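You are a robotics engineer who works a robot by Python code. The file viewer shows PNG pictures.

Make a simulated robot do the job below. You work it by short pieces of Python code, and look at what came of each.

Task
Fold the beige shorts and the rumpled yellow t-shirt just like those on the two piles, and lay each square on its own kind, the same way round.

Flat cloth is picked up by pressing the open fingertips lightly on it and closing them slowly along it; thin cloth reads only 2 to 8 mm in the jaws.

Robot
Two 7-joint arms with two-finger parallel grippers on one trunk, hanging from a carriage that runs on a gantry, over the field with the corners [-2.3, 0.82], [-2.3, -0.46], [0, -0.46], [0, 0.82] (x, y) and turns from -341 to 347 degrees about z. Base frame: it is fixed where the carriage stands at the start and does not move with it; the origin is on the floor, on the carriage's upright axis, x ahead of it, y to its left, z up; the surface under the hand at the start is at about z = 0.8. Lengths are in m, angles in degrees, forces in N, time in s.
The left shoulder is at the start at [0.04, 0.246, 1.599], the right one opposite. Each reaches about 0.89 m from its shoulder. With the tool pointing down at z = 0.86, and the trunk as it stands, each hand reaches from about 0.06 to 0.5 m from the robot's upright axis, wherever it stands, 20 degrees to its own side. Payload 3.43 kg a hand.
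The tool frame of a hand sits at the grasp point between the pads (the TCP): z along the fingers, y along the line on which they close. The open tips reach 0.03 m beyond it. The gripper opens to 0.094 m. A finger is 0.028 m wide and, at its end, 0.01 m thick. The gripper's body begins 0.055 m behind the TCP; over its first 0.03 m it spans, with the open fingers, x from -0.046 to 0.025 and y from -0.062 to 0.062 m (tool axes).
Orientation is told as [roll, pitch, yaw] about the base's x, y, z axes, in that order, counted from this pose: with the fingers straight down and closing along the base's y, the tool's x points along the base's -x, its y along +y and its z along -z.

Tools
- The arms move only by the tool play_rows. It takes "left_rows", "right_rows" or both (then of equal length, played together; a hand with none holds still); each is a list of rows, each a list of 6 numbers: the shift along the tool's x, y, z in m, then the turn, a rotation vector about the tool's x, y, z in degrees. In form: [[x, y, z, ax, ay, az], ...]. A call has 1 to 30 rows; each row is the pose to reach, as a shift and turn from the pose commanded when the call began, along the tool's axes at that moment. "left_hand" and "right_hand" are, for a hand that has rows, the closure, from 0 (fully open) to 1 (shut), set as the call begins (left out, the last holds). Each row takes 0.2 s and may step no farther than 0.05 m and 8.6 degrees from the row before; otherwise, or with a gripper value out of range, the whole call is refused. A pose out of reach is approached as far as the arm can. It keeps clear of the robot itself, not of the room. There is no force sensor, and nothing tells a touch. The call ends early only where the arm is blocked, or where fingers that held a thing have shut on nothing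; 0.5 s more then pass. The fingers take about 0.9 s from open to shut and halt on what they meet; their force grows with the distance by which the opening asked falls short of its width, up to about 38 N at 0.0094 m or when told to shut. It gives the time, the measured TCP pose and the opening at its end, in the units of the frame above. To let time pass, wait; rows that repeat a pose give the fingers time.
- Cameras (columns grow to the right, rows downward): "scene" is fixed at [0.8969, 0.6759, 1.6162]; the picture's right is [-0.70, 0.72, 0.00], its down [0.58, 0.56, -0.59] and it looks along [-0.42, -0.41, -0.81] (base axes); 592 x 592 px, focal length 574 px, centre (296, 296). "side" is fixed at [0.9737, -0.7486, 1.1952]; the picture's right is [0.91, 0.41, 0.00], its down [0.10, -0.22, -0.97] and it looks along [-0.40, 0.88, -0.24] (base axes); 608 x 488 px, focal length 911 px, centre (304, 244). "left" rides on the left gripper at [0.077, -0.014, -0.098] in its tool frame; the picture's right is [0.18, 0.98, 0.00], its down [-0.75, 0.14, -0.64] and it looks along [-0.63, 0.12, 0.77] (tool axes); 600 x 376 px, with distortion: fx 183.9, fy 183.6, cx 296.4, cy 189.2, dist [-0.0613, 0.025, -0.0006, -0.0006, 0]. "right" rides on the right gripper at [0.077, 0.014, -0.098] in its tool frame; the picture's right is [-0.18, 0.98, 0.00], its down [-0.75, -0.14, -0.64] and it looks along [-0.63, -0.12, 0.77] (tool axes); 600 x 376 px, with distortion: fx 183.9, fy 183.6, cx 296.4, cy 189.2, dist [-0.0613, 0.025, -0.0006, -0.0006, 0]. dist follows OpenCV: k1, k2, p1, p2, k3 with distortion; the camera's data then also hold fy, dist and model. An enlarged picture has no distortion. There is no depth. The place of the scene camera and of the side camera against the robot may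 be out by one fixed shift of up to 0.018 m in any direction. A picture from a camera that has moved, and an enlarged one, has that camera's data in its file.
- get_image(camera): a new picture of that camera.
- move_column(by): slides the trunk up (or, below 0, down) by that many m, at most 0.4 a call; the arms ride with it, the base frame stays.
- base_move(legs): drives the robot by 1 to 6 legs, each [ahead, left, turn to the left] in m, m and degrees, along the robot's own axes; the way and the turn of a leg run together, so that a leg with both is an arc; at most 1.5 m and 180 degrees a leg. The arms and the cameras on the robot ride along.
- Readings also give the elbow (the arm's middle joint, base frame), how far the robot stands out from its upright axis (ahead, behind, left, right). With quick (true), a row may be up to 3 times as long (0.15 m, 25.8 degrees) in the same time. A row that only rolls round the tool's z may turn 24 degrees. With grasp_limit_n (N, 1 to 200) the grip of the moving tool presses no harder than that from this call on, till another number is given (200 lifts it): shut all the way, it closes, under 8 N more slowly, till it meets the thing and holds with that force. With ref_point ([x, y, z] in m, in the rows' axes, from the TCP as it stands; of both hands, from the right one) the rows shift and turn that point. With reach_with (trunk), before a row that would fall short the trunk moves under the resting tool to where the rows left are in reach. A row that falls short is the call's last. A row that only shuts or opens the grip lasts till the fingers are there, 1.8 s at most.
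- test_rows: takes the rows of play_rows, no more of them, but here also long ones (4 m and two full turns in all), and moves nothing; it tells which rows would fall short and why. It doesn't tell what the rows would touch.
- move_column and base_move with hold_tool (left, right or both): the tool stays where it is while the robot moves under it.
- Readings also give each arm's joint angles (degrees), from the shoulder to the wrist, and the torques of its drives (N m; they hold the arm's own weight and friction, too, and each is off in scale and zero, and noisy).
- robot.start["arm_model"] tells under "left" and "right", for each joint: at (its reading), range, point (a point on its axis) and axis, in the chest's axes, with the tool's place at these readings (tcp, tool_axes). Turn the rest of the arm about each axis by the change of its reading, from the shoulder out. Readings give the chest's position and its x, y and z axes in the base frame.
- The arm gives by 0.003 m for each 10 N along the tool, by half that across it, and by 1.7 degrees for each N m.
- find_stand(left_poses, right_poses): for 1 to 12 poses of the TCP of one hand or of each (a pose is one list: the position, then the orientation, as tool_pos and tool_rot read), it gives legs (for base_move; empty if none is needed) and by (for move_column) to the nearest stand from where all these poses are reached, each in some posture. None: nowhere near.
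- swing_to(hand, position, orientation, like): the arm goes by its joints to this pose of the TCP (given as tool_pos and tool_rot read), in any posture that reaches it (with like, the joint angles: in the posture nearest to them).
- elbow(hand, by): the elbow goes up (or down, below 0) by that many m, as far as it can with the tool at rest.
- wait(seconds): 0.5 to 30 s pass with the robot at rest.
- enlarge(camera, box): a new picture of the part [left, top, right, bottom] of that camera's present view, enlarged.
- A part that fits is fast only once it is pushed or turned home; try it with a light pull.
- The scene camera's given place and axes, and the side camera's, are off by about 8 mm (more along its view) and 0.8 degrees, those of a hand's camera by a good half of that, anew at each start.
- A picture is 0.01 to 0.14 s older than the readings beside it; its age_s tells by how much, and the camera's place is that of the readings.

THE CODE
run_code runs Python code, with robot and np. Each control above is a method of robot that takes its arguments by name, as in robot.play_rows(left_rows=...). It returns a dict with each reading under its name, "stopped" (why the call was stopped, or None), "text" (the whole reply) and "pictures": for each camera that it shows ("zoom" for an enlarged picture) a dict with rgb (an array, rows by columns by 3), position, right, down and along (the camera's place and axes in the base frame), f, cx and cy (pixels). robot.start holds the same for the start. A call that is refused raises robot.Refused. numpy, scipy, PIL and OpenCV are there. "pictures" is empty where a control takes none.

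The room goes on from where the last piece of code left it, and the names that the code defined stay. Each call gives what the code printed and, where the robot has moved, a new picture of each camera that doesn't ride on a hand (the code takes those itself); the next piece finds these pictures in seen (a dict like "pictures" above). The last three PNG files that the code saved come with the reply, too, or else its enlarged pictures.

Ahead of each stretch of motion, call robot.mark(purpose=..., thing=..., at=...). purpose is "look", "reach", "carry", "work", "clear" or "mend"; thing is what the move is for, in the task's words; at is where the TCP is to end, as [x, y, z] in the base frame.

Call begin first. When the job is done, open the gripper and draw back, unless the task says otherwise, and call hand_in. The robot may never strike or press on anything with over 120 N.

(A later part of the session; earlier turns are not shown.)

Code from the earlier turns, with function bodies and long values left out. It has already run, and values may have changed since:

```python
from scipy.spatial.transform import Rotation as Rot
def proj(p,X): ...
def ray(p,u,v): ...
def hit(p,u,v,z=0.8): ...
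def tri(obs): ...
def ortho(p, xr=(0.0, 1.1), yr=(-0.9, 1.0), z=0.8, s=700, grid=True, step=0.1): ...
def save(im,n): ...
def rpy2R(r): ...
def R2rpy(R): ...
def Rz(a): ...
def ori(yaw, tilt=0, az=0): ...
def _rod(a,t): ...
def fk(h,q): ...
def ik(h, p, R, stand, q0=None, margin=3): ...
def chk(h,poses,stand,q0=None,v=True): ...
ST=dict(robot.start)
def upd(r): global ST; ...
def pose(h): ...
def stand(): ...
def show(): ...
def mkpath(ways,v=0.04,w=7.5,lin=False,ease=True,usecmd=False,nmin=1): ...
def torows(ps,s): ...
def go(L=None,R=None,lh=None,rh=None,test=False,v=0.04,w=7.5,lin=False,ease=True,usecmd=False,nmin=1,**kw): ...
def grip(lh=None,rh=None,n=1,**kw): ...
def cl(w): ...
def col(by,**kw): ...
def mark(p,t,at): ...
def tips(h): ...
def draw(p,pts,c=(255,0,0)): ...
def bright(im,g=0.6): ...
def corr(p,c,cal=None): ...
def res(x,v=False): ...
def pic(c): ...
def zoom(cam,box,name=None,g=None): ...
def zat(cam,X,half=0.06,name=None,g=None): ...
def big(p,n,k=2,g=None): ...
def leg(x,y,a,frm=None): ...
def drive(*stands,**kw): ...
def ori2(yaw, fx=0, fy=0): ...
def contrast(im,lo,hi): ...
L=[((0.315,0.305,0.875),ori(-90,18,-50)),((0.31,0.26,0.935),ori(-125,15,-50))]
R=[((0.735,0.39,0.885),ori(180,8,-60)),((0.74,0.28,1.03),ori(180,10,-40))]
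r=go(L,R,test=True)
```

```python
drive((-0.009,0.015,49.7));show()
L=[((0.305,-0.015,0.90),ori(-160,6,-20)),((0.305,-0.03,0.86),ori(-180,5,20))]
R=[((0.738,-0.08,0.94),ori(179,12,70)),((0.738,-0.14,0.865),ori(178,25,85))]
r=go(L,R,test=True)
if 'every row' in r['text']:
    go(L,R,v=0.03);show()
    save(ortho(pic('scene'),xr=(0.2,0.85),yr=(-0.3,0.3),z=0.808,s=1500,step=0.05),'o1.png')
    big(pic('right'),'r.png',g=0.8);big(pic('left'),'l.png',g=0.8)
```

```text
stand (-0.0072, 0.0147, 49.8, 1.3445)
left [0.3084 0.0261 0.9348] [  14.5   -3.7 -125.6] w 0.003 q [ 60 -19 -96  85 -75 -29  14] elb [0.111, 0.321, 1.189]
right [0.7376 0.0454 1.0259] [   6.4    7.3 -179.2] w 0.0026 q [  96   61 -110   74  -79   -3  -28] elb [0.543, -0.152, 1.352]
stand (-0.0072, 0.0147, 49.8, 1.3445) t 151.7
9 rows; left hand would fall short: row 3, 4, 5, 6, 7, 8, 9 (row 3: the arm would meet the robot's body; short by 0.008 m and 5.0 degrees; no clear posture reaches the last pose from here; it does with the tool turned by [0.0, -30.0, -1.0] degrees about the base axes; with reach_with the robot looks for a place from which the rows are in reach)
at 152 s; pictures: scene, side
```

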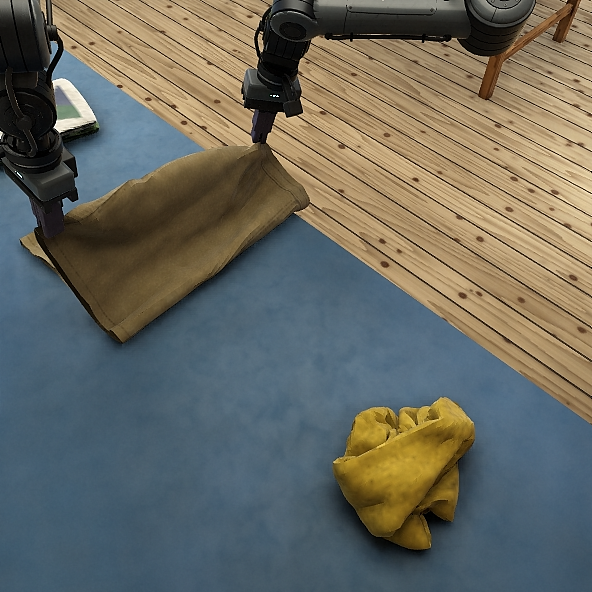

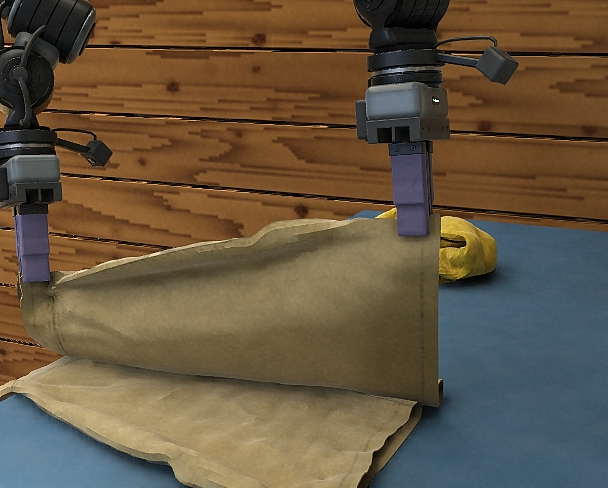

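```python
drive((-0.009,-0.17,45),hold_tool='both');show()
r=go(L,R,test=True)
if 'every row' in r['text']:
    go(L,R,v=0.03);show()
    save(ortho(pic('scene'),xr=(0.2,0.85),yr=(-0.3,0.3),z=0.808,s=1500,step=0.05),'o1.png')
    big(pic('right'),'r.png',g=0.8);big(pic('left'),'l.png',g=0.8)
```

```text
stand (-0.0137, -0.1656, 44.6, 1.3445)
left [0.3055 0.0278 0.9346] [  14.6   -3.9 -125.5] w 0.003 q [ 65   9 -89  95 -73 -21   0] elb [0.047, 0.27, 1.203]
right [0.7335 0.0472 1.0258] [   6.1    7.4 -179.1] w 0.0026 q [  89    8 -146   18  -68   42  -25] elb [0.451, -0.097, 1.315]
stand (-0.0137, -0.1656, 44.6, 1.3445) t 157.3
9 rows; every row is in reach
left [ 0.3042 -0.0298  0.8599] [  -1.4    4.8 -180. ] w 0.0033 q [  70  -12 -111   81  -68  -21  -42] elb [0.126, 0.181, 1.224]
right [ 0.7375 -0.1398  0.8649] [-24.8   1.1 177.9] w 0.0026 q [  70   58 -108   59  -33   22  -33] elb [0.514, -0.374, 1.268]
stand (-0.0137, -0.1656, 44.6, 1.345) t 160.1
at 161 s; pictures: scene, side, o1.png, r.png, l.png
```

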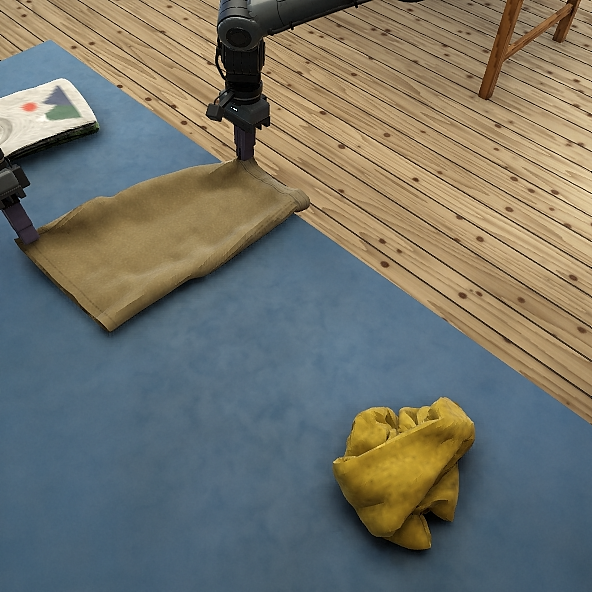

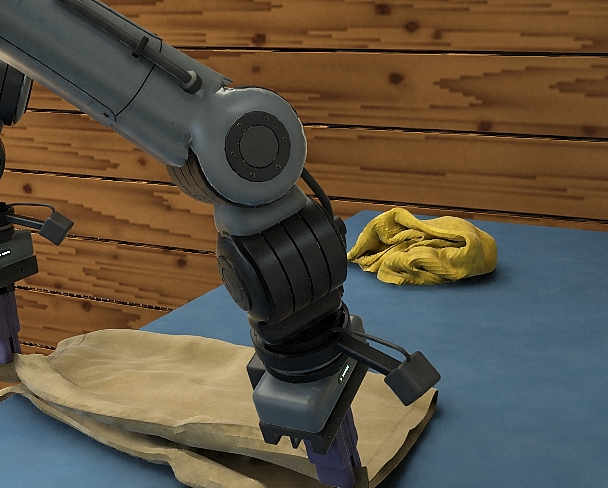

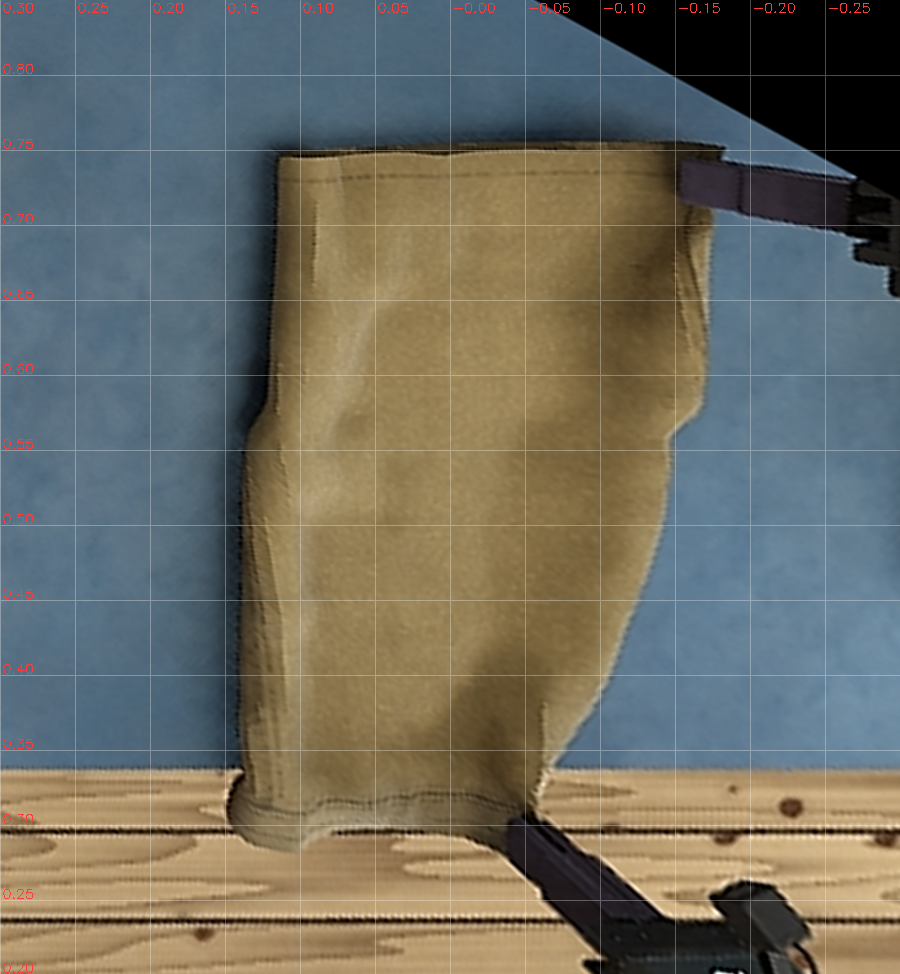

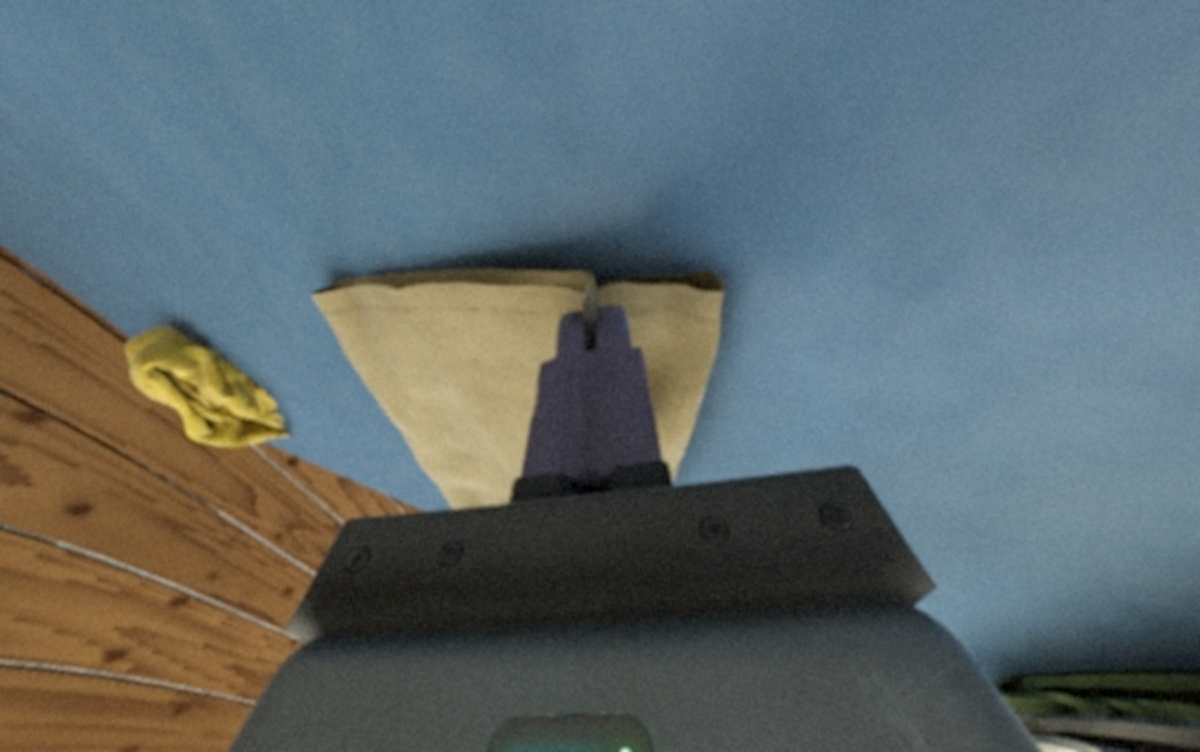

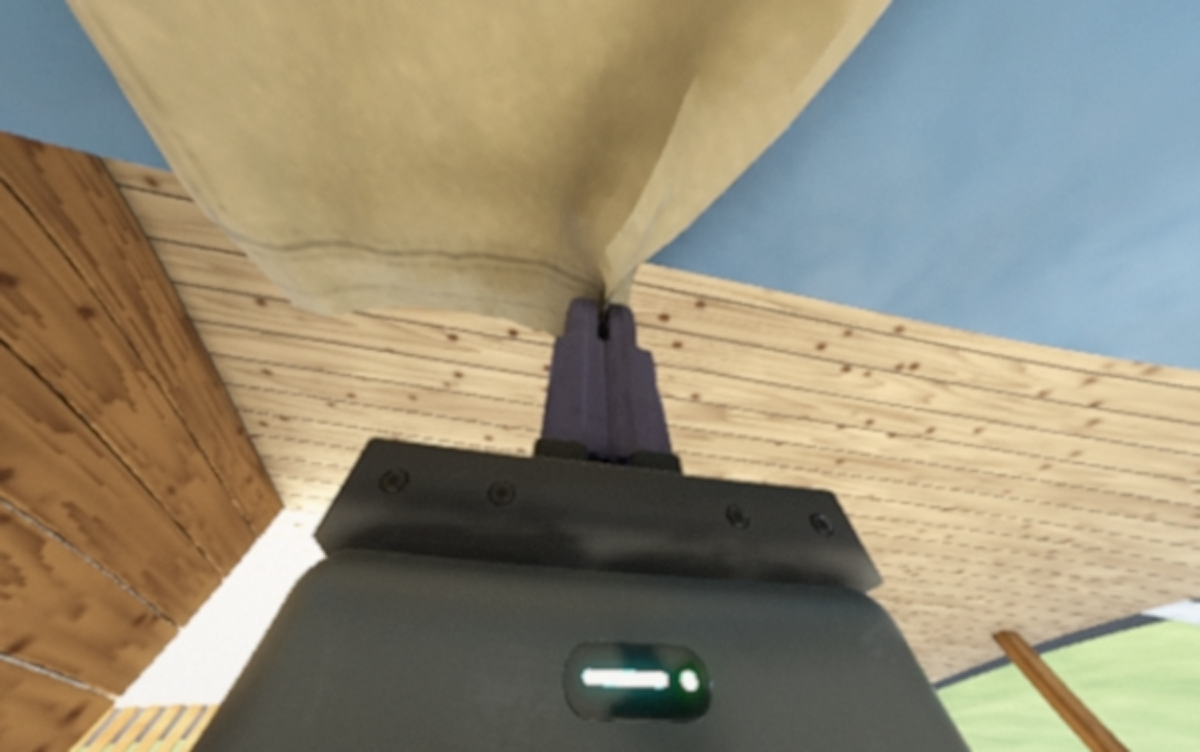

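```python
go([((0.308,-0.042,0.845),ori(-180,5,20))],[((0.738,-0.168,0.85),ori(178,25,85))],v=0.015)
mark('clear','beige shorts',(0.6,-0.25,0.98))
go([((0.308,-0.054,0.847),ori(-180,5,20))],[((0.738,-0.182,0.852),ori(178,25,85))],lh=cl(0.035),rh=cl(0.035),nmin=3)
L=[((0.305,-0.07,0.88),ori(-178,8,20)),((0.28,-0.02,0.96),ori(-160,15,0))]
R=[((0.738,-0.225,0.865),ori(178,22,85)),((0.70,-0.25,0.97),ori(165,10,40))]
go(L,R,v=0.025);show()
save(ortho(pic('scene'),xr=(0.2,0.85),yr=(-0.3,0.3),z=0.808,s=1500,step=0.05),'o1.png')
big(pic('right'),'r.png',g=0.8);big(pic('left'),'l.png',g=0.8)
```

```text
left [ 0.28   -0.0197  0.9603] [   5.5   14.  -159.2] w 0.0352 q [  82   -2 -106  108  -70  -26   -7] elb [0.109, 0.24, 1.287]
right [ 0.7011 -0.2505  0.9703] [ -8.5   5.7 164.8] w 0.0348 q [  85   79 -105   88  -61   -2  -22] elb [0.484, -0.48, 1.328]
stand (-0.0137, -0.1657, 44.6, 1.3439) t 165.1
at 165 s; pictures: scene, side, o1.png, r.png, l.png
```

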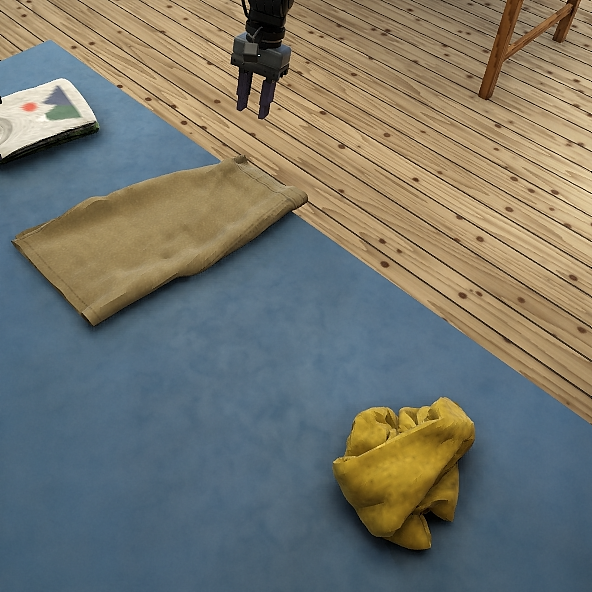

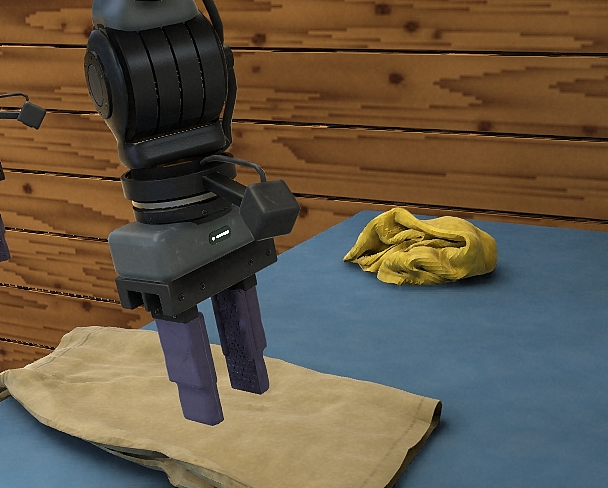

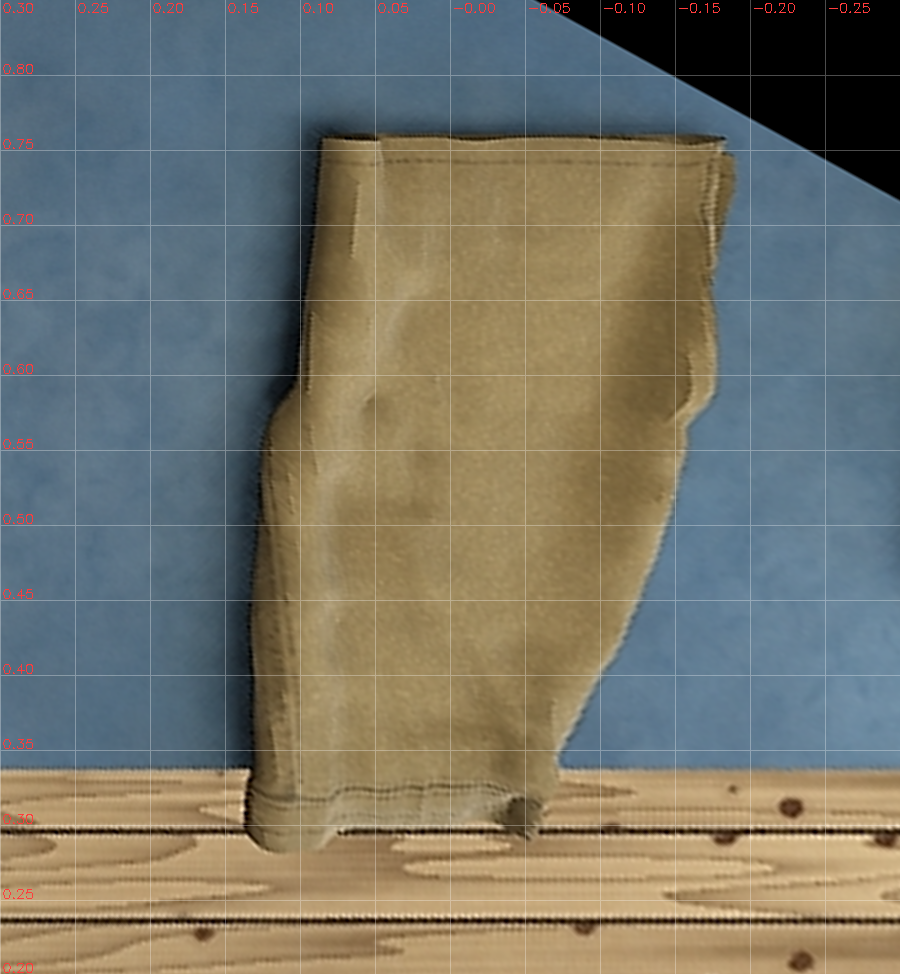

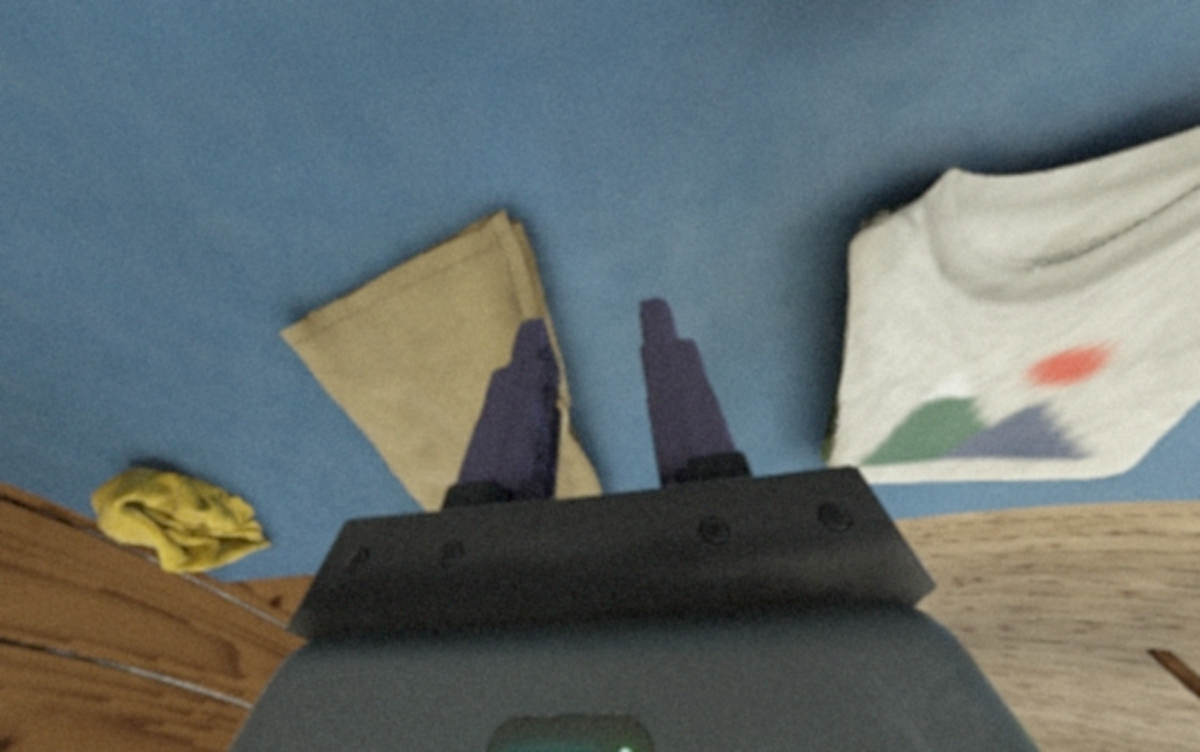

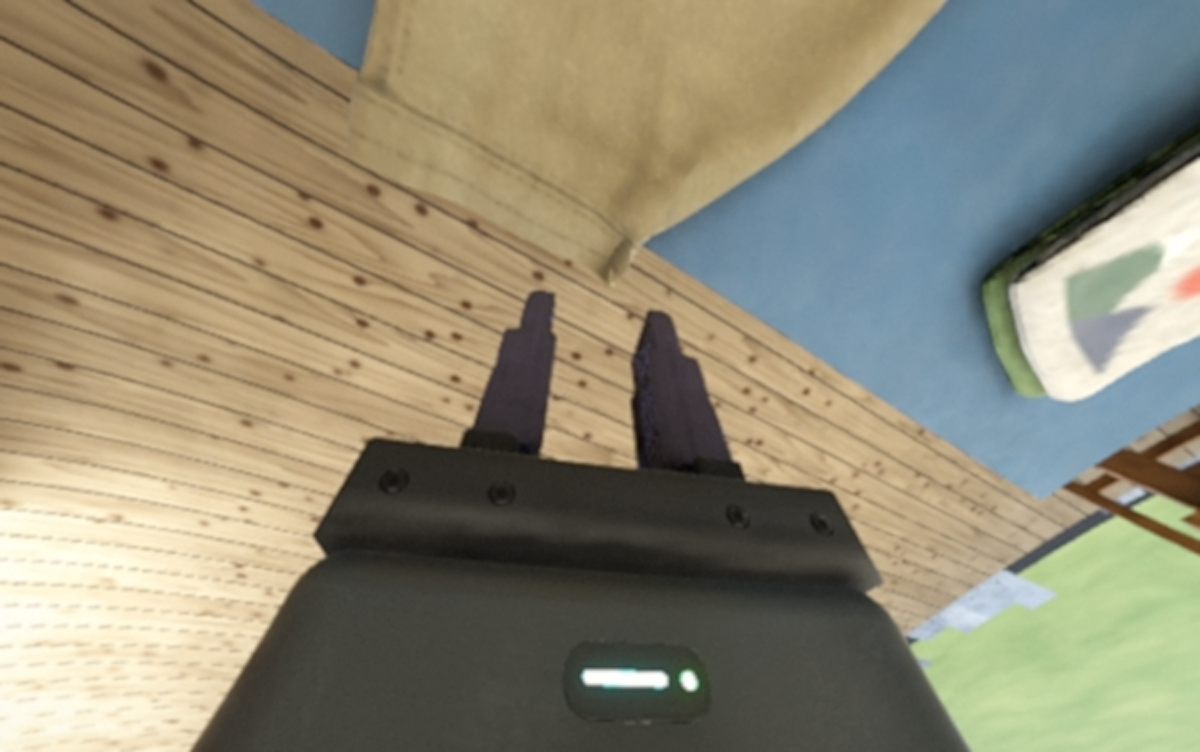

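```python
zat('right',(0.65,-0.46,0.82),0.13,'z1.png',0.7)
zl=zat('left',(0.31,0.03,0.80),0.14,'z2.png',0.8)
zc=zat('scene',(0.31,0.03,0.80),0.14,'z3.png',0.8)
def oriH(yaw,tilt,az): return ori(yaw+az,tilt,az)
for st in [(-0.12,0.04,0,1.344),(-0.2,0.04,0,1.344)]:
    print(st)
    chk('left',[((0.30,0.115,0.80),oriH(-90,90,-10)),((0.2,0.115,0.9),oriH(-90,80,-10)),((0.24,0.115,1.05),oriH(-90,45,-10)),((0.53,0.115,0.86),ori2(-90,-10,-10))],st,[-20,10,-10,80,0,30,-90])
    chk('right',[((0.30,-0.04,0.80),oriH(90,90,10)),((0.2,-0.04,0.9),oriH(90,80,10)),((0.24,-0.04,1.05),oriH(90,45,10)),((0.53,-0.04,0.86),ori2(90,-10,10))],st,[-20,10,-10,80,0,30,-90])
```

```text
(-0.12, 0.04, 0, 1.344)
left [0.3   0.115 0.8  ] q [-19  -5 -17  75   6  33 -97] err 0.000 0.0 elbow [-0.16  0.25  1.02]
left [0.2   0.115 0.9  ] q [ -43   -1  -23  112    9   11 -103] err 0.000 0.0 elbow [-0.29  0.27  1.08]
left [0.24  0.115 1.05 ] q [ -20  -17  -44  140   81  -51 -169] err 0.005 1.2 elbow [-0.17  0.16  1.04]
left [0.53  0.115 0.86 ] q [ 60 -12   6  10   0 -77 -82] err 0.015 1.7 elbow [0.22 0.22 1.2 ]
right [ 0.3  -0.04  0.8 ] q [-19  -4 -17  75   5  32 -96] err 0.000 0.0 elbow [-0.16 -0.17  1.02]
right [ 0.2  -0.04  0.9 ] q [ -44    0  -22  112    9   11 -103] err 0.000 0.0 elbow [-0.29 -0.19  1.08]
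right [ 0.24 -0.04  1.05] q [ -20  -17  -43  140   81  -52 -169] err 0.005 1.2 elbow [-0.17 -0.09  1.04]
right [ 0.53 -0.04  0.86] q [ 60 -11   6  10   0 -77 -83] err 0.014 1.6 elbow [ 0.22 -0.14  1.2 ]
(-0.2, 0.04, 0, 1.344)
left [0.3   0.115 0.8  ] q [ -7  -6 -15  65   5  31 -95] err 0.000 0.0 elbow [-0.17  0.24  1.01]
left [0.2   0.115 0.9  ] q [ -32   -3  -20  107    8    4 -101] err 0.000 0.0 elbow [-0.31  0.26  1.04]
left [0.24  0.115 1.05 ] q [  -5  -20  -33  128   81  -60 -168] err 0.004 0.9 elbow [-0.16  0.15  1.03]
left [0.53  0.115 0.86 ] q [ 62 -11   7  10   0 -73 -83] err 0.068 7.6 elbow [0.15 0.23 1.21]
right [ 0.3  -0.04  0.8 ] q [ -7  -6 -15  65   5  30 -95] err 0.000 0.0 elbow [-0.17 -0.16  1.01]
right [ 0.2  -0.04  0.9 ] q [ -32   -3  -20  107    8    4 -101] err 0.000 0.0 elbow [-0.31 -0.18  1.04]
right [ 0.24 -0.04  1.05] q [  -5  -20  -32  128   81  -60 -169] err 0.004 0.9 elbow [-0.16 -0.07  1.03]
right [ 0.53 -0.04  0.86] q [ 62 -10   7  10   0 -73 -83] err 0.067 7.6 elbow [ 0.15 -0.15  1.21]
at 165 s; pictures: z1.png, z2.png, z3.png
```

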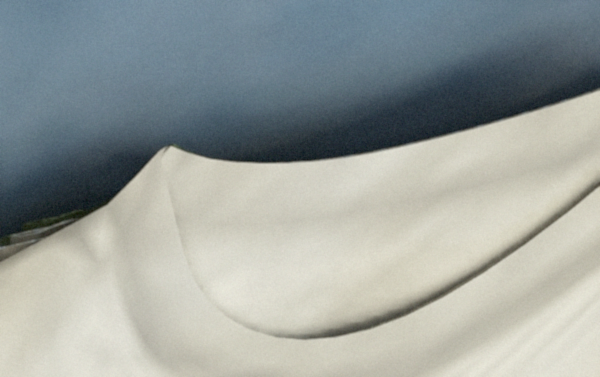

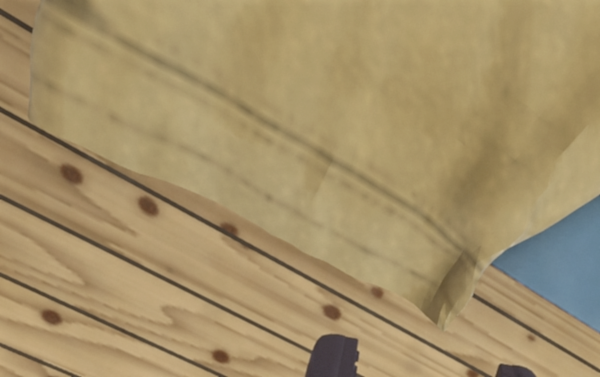

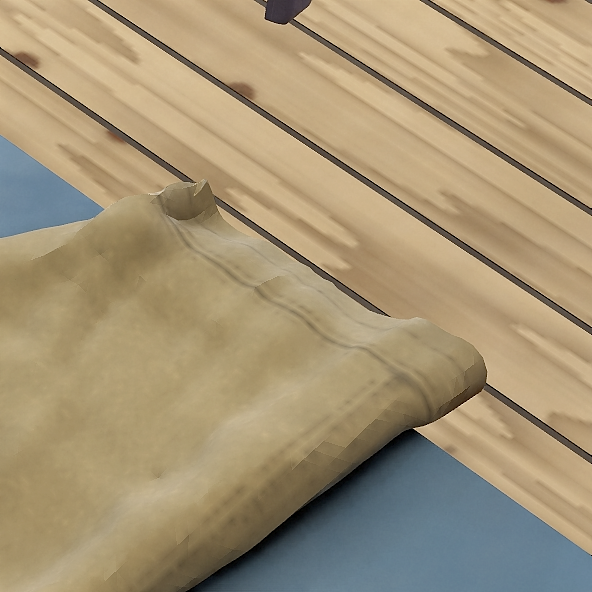

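```python
mark('reach','beige shorts',(0.29,0.115,0.80))
drive((-0.14,0.04,0));show()
L=[((0.17,0.10,0.92),ori(-120,40,-20)),((0.21,0.135,0.80),oriH(-90,90,-11))]
R=[((0.22,-0.30,0.93),ori(110,45,10)),((0.21,-0.055,0.80),oriH(90,90,11))]
r=go(L,R,test=True)
```

```text
stand (-0.1439, 0.0421, 1.3, 1.3439)
left [ 0.169  -0.0543  0.9601] [  5.5  14.  157.1] w 0.0352 q [  82   -2 -106  108  -70  -26   -7] elb [0.226, 0.251, 1.287]
right [ 0.3137 -0.5121  0.9699] [ -8.4   5.6 121.1] w 0.0348 q [  85   79 -105   88  -61   -2  -22] elb [-0.001, -0.528, 1.328]
stand (-0.1439, 0.0421, 1.3, 1.3439) t 167.8
20 rows; left hand would fall short: row 18, 19, 20 (row 18: joint 3, 6 at its end (1 is at the shoulder); short by 0.016 m and 5.0 degrees; another posture of the arm reaches the last pose; with reach_with the robot looks for a place from which the rows are in reach)
at 168 s; pictures: scene, side
```

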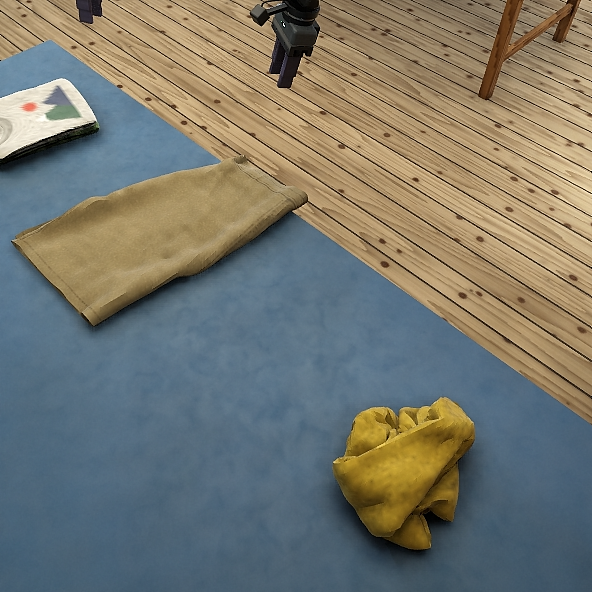

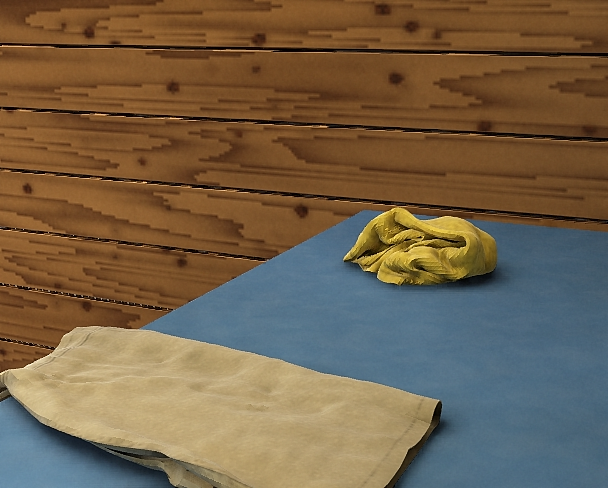

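```python
def swingchk(h,p,R,like,v=True):
    st=stand();q1,ep,er,_=ik(h,p,R,st,like);q0=np.array(ST[h+'_joint angles']);C=Rz(st[2]);o=np.array([st[0],st[1],st[3]])
    out=[]
    for s in np.linspace(0,1,9):
        a,B,pts,_=fk(h,q0+(q1-q0)*s);out.append(np.r_[C@a+o,C@pts[3]+o,C@pts[5]+o])
    if v: print(h,'q',np.round(q1),'err',round(ep,4));print(np.round(out,2))
    return q1
def swing(h,p,R,like):
    r=upd(robot.swing_to(hand=h,position=[float(a) for a in p],orientation=[float(a) for a in R2rpy(R)],like=[float(a) for a in like]));return r
tl=((0.20,0.137,0.80),oriH(-90,88,-11));tr=((0.20,-0.057,0.80),oriH(90,88,11))
ql=swingchk('left',*tl,[-20,10,-25,75,0,30,-95]);qr=swingchk('right',*tr,[-20,10,-25,75,0,30,-95])
```

```text
left q [-29.   1. -21.  84.   8.  33. -94.] err 0.0
[[ 0.17 -0.05  0.96  0.22  0.25  1.29  0.13 -0.02  1.14]
 [ 0.09 -0.15  0.98  0.2   0.25  1.21  0.12 -0.06  1.15]
 [ 0.05 -0.22  1.04  0.17  0.26  1.15  0.12 -0.08  1.15]
 [ 0.08 -0.26  1.1   0.12  0.26  1.09  0.14 -0.09  1.14]
 [ 0.14 -0.26  1.13  0.05  0.26  1.05  0.17 -0.07  1.11]
 [ 0.23 -0.21  1.1  -0.02  0.27  1.02  0.18 -0.03  1.05]
 [ 0.28 -0.12  1.02 -0.09  0.27  1.    0.17  0.02  0.96]
 [ 0.28 -0.    0.91 -0.17  0.28  1.01  0.11  0.09  0.88]
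 [ 0.2   0.14  0.8  -0.25  0.28  1.03  0.01  0.17  0.81]]
right q [-30.   1. -19.  85.   9.  33. -93.] err 0.0
[[ 0.32 -0.51  0.97  0.   -0.53  1.33  0.28 -0.51  1.16]
 [ 0.36 -0.39  0.93  0.05 -0.51  1.29  0.32 -0.43  1.11]
 [ 0.37 -0.25  0.89  0.07 -0.48  1.24  0.33 -0.34  1.05]
 [ 0.35 -0.11  0.87  0.08 -0.44  1.17  0.31 -0.25  0.99]
 [ 0.32 -0.01  0.87  0.05 -0.4   1.11  0.28 -0.18  0.94]
 [ 0.3   0.05  0.88 -0.01 -0.35  1.05  0.23 -0.12  0.91]
 [ 0.29  0.06  0.88 -0.08 -0.3   1.02  0.18 -0.09  0.87]
 [ 0.27  0.02  0.85 -0.16 -0.25  1.01  0.11 -0.08  0.84]
 [ 0.2  -0.06  0.8  -0.24 -0.2   1.04  0.01 -0.09  0.81]]
at 168 s; pictures: none, as the robot has not moved
```

```python
swing('left',*tl,ql)
tr2=((0.15,-0.08,0.88),oriH(90,80,11));qr=swingchk('right',*tr2,[-30,1,-19,95,9,20,-95])
swing('right',*tr2,qr)
go([((0.215,0.134,0.80),oriH(-90,88,-11))],[((0.215,-0.054,0.80),oriH(90,88,11))],lh=0,rh=0);show()
Pl=pic('left');Pr=pic('right');big(Pl,'l.png',g=0.7);big(Pr,'r.png',g=0.7)
```

```text
right q [-44.  13. -26. 111.  20.  15. -91.] err 0.0
[[ 0.32 -0.51  0.97  0.   -0.53  1.33  0.28 -0.51  1.16]
 [ 0.34 -0.39  0.91  0.04 -0.51  1.29  0.3  -0.42  1.1 ]
 [ 0.32 -0.24  0.86  0.06 -0.49  1.24  0.29 -0.33  1.03]
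 [ 0.28 -0.11  0.84  0.05 -0.46  1.17  0.25 -0.24  0.98]
 [ 0.24 -0.    0.86  0.01 -0.42  1.11  0.2  -0.17  0.94]
 [ 0.21  0.06  0.89 -0.05 -0.39  1.06  0.14 -0.12  0.93]
 [ 0.2   0.06  0.91 -0.14 -0.35  1.04  0.09 -0.09  0.92]
 [ 0.19  0.01  0.91 -0.22 -0.31  1.05  0.03 -0.09  0.92]
 [ 0.15 -0.08  0.88 -0.31 -0.27  1.09 -0.03 -0.12  0.91]]
left [0.215  0.134  0.8002] [  87.9    0.2 -101. ] w 0.094 q [-27   1 -22  83  10  32 -93] elb [-0.234, 0.283, 1.028]
right [ 0.2145 -0.053   0.8003] [-88.1   0.2 101. ] w 0.094 q [-26   5 -27  83  19  31 -87] elb [-0.223, -0.221, 1.027]
stand (-0.144, 0.0423, 1.3, 1.3437) t 178.8
at 179 s; pictures: scene, side, l.png, r.png
```

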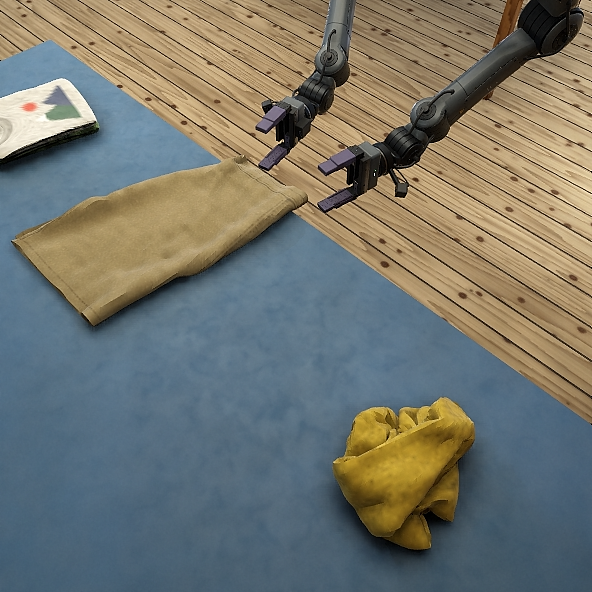

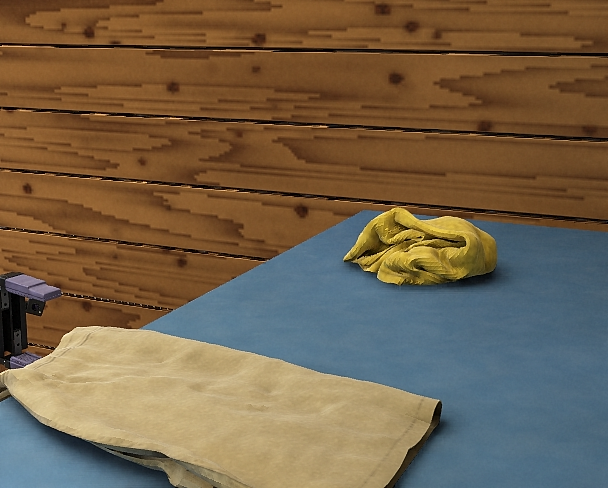

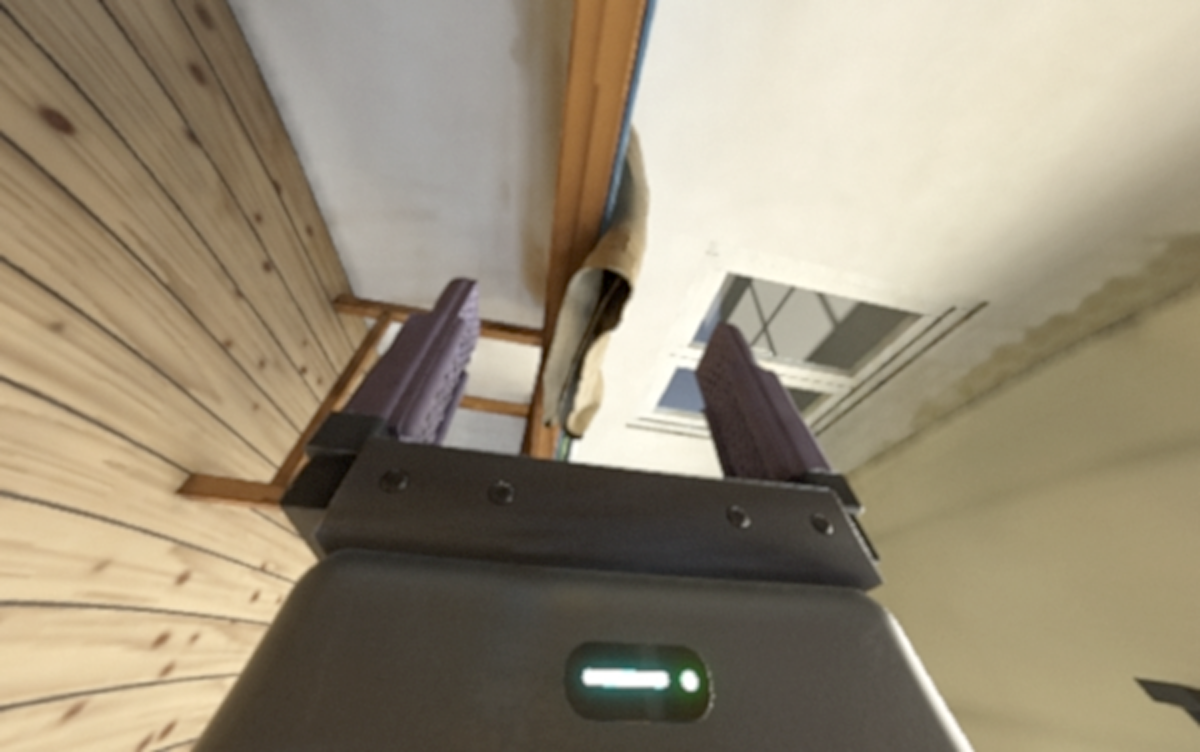

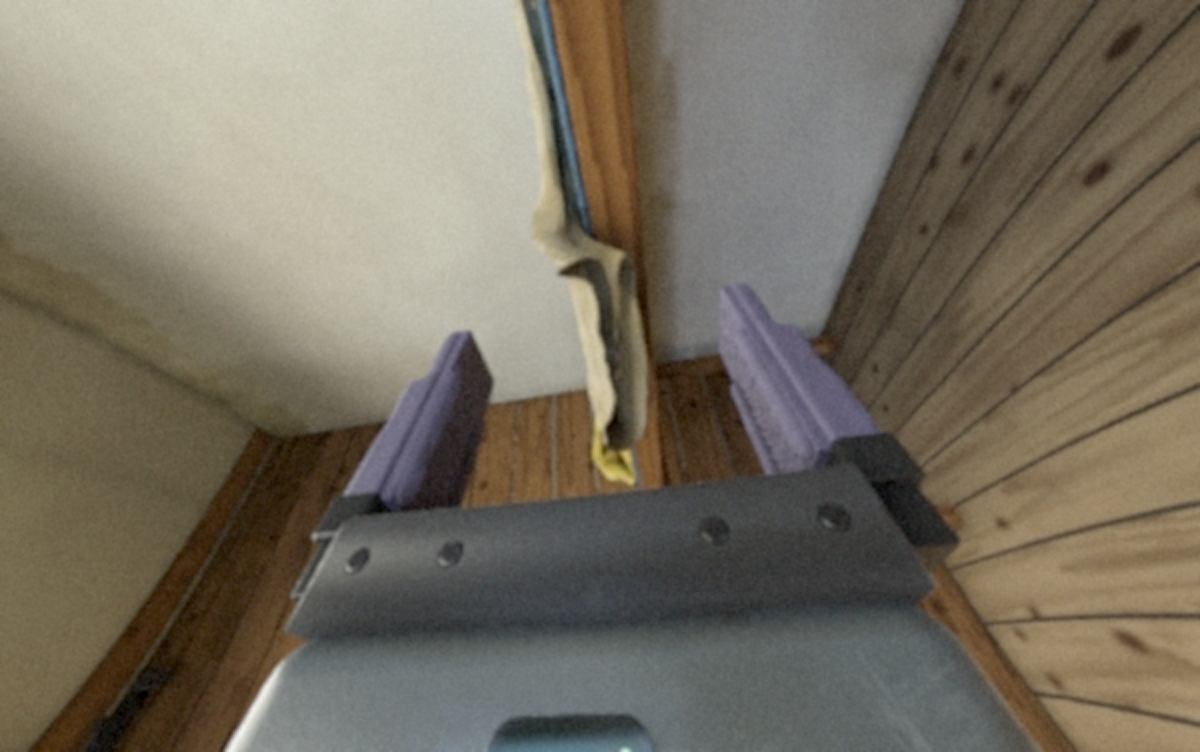

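```python
zl=zat('left',(0.29,0.06,0.795),0.11,'z1.png',0.7);zr=zat('right',(0.29,0.0,0.795),0.11,'z2.png',0.7)
print('outer lower corner',tri([(Pl,549/2,425/2),(Pr,626/2,255/2)]))
print('outer upper corner',tri([(Pl,577/2,436/2),(Pr,560/2,271/2)]))
print('centre fold',tri([(Pl,615/2,270/2),(Pr,622/2,448/2)]))
```

```text
outer lower corner (array([ 0.2996, -0.0445,  0.7832]), [array([-0.5, -0. ]), array([-0.8,  0.1])])
outer upper corner (array([ 0.2938, -0.0468,  0.8123]), [array([1.7, 0.5]), array([ 3.1, -0.8])])
centre fold (array([0.2876, 0.1264, 0.8055]), [array([0.5, 0.1]), array([ 0.3, -0.1])])
at 179 s; pictures: z1.png, z2.png
```

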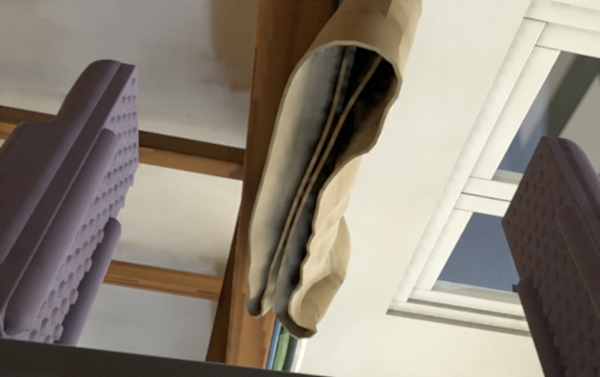

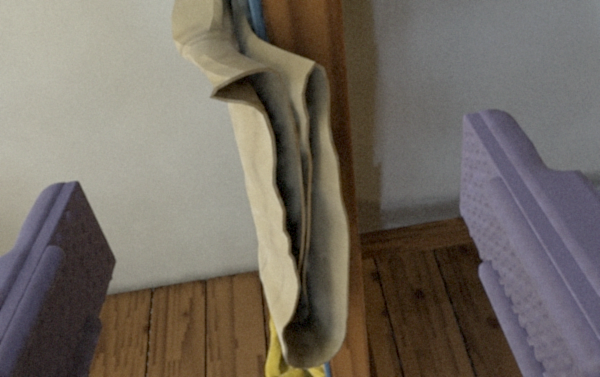

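```python
L=[((0.296,0.115,0.803),oriH(-90,88,-11))];R=[((0.296,-0.037,0.803),oriH(90,88,11))]
r=go(L,R,test=True)
if 'every row' in r['text']:
    go(L,R,v=0.022);grip(1,1);show()
    zl=zat('left',(0.31,0.08,0.80),0.09,'z1.png',0.7);zr=zat('right',(0.31,0.0,0.80),0.09,'z2.png',0.7)
```

```text
4 rows; every row is in reach
widths 0.0074 0.0081
left [0.2965 0.115  0.8034] [  88.1    0.  -101. ] w 0.0074 q [-15  -2 -22  75  10  28 -93] elb [-0.169, 0.264, 1.01]
right [ 0.2966 -0.0374  0.8036] [-88.   -0.3 100.9] w 0.0081 q [-15   2 -26  76  18  26 -86] elb [-0.161, -0.201, 1.009]
stand (-0.144, 0.0423, 1.3, 1.3437) t 182.8
at 183 s; pictures: scene, side, z1.png, z2.png
```

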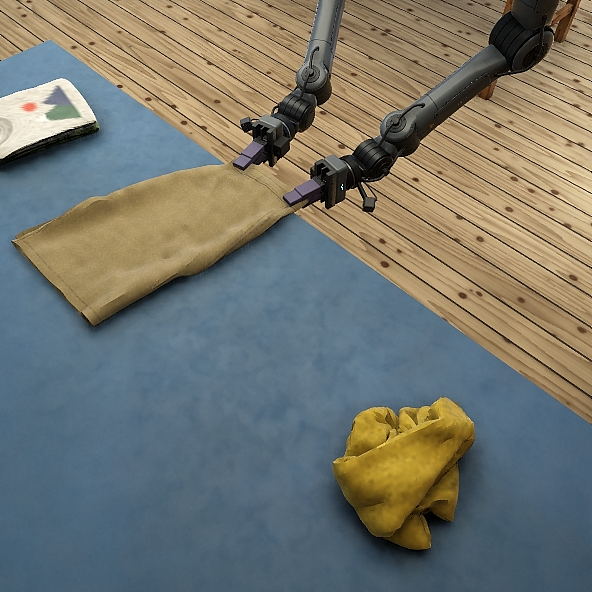

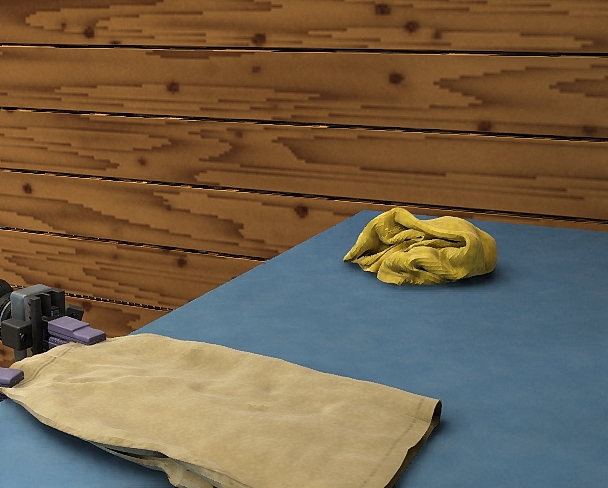

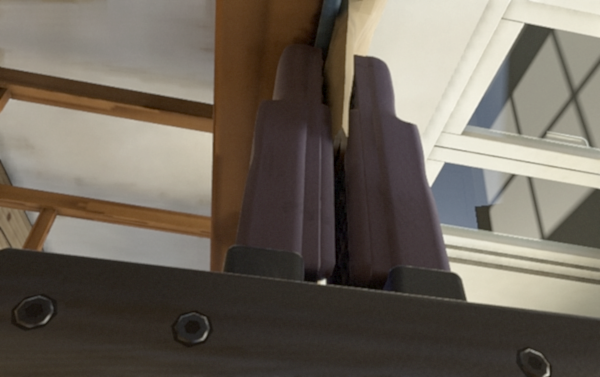

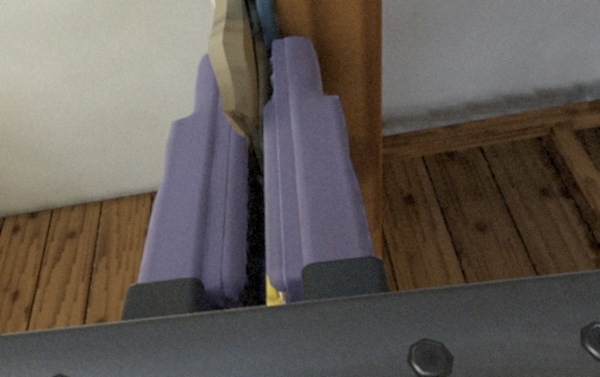

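```python
def pair(x,z,t,yc=0.039,hw=0.076,toe=11):
    # t: tilt from straight down toward +x; toe: fingers lean inward
    Ry=Rot.from_euler('y',-t,degrees=True).as_matrix()
    return ((x,yc+hw,z),Ry@ori(-90,toe,-90)),((x,yc-hw,z),Ry@ori(90,toe,90))
W=[pair(0.255,0.85,80),pair(0.24,0.93,62),pair(0.255,1.02,42)]
L=[w[0] for w in W];R=[w[1] for w in W]
r=go(L,R,test=True)
if 'every row' in r['text']:
    mark('work','beige shorts',(0.52,0.115,0.86))
    go(L,R,v=0.025);show()
    save(ortho(pic('scene'),xr=(0.2,0.85),yr=(-0.3,0.3),z=0.808,s=1500,step=0.05),'o1.png')
```

```text
8 rows; every row is in reach
left [0.2559 0.1152 1.0195] [ 42.4  -8.3 -97.5] w 0.0074 q [ 19  30 -70 132  61 -81 -81] elb [-0.001, 0.436, 1.055]
right [ 0.2544 -0.037   1.0193] [-42.8  -8.   97.5] w 0.0081 q [ 19  35 -71 134  59 -80 -76] elb [0.01, -0.369, 1.067]
stand (-0.144, 0.0423, 1.3, 1.3432) t 188.8
at 189 s; pictures: scene, side, o1.png
```

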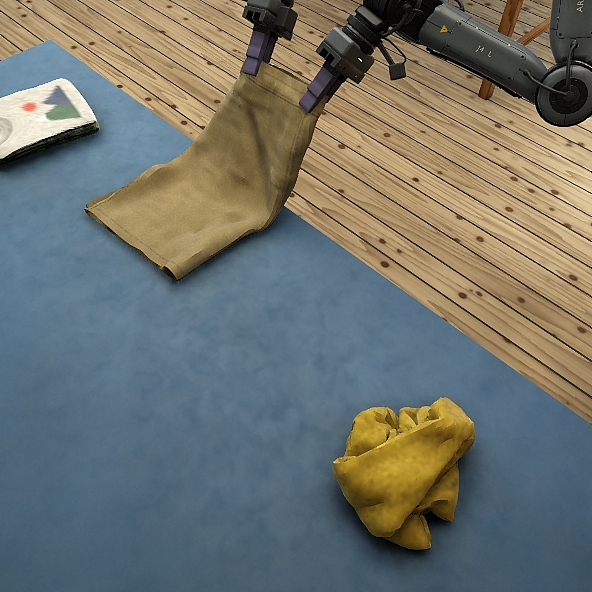

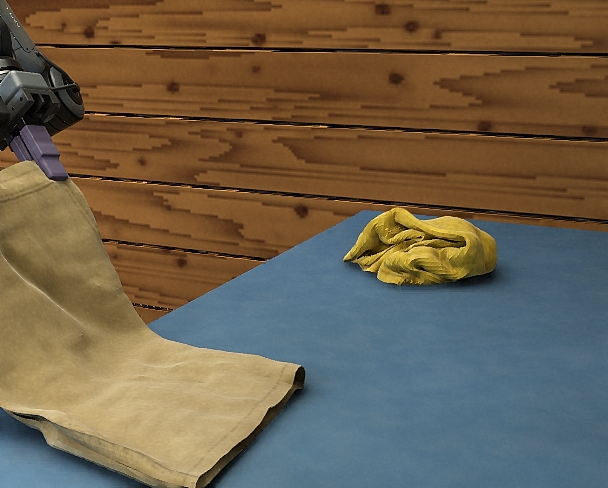

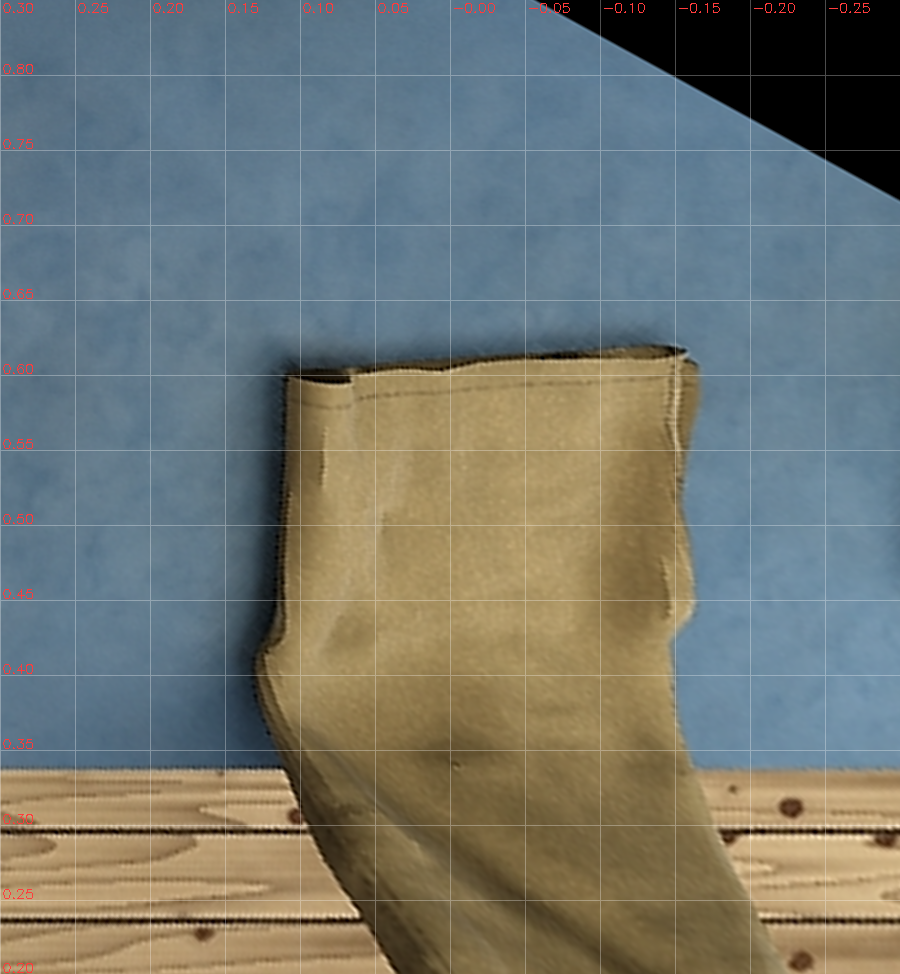

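```python
col(0.10);show()
save(ortho(pic('scene'),xr=(0.2,0.85),yr=(-0.3,0.3),z=0.808,s=1500,step=0.05),'o1.png')
```

```text
left [0.2559 0.1153 1.1186] [ 42.4  -8.2 -97.4] w 0.0074 q [ 19  30 -70 132  62 -81 -82] elb [0.001, 0.436, 1.156]
right [ 0.2549 -0.0369  1.119 ] [-42.9  -8.   97.5] w 0.0081 q [ 19  35 -71 134  59 -80 -76] elb [0.009, -0.369, 1.167]
stand (-0.144, 0.0423, 1.3, 1.4435) t 190.9
at 191 s; pictures: scene, side, o1.png
```

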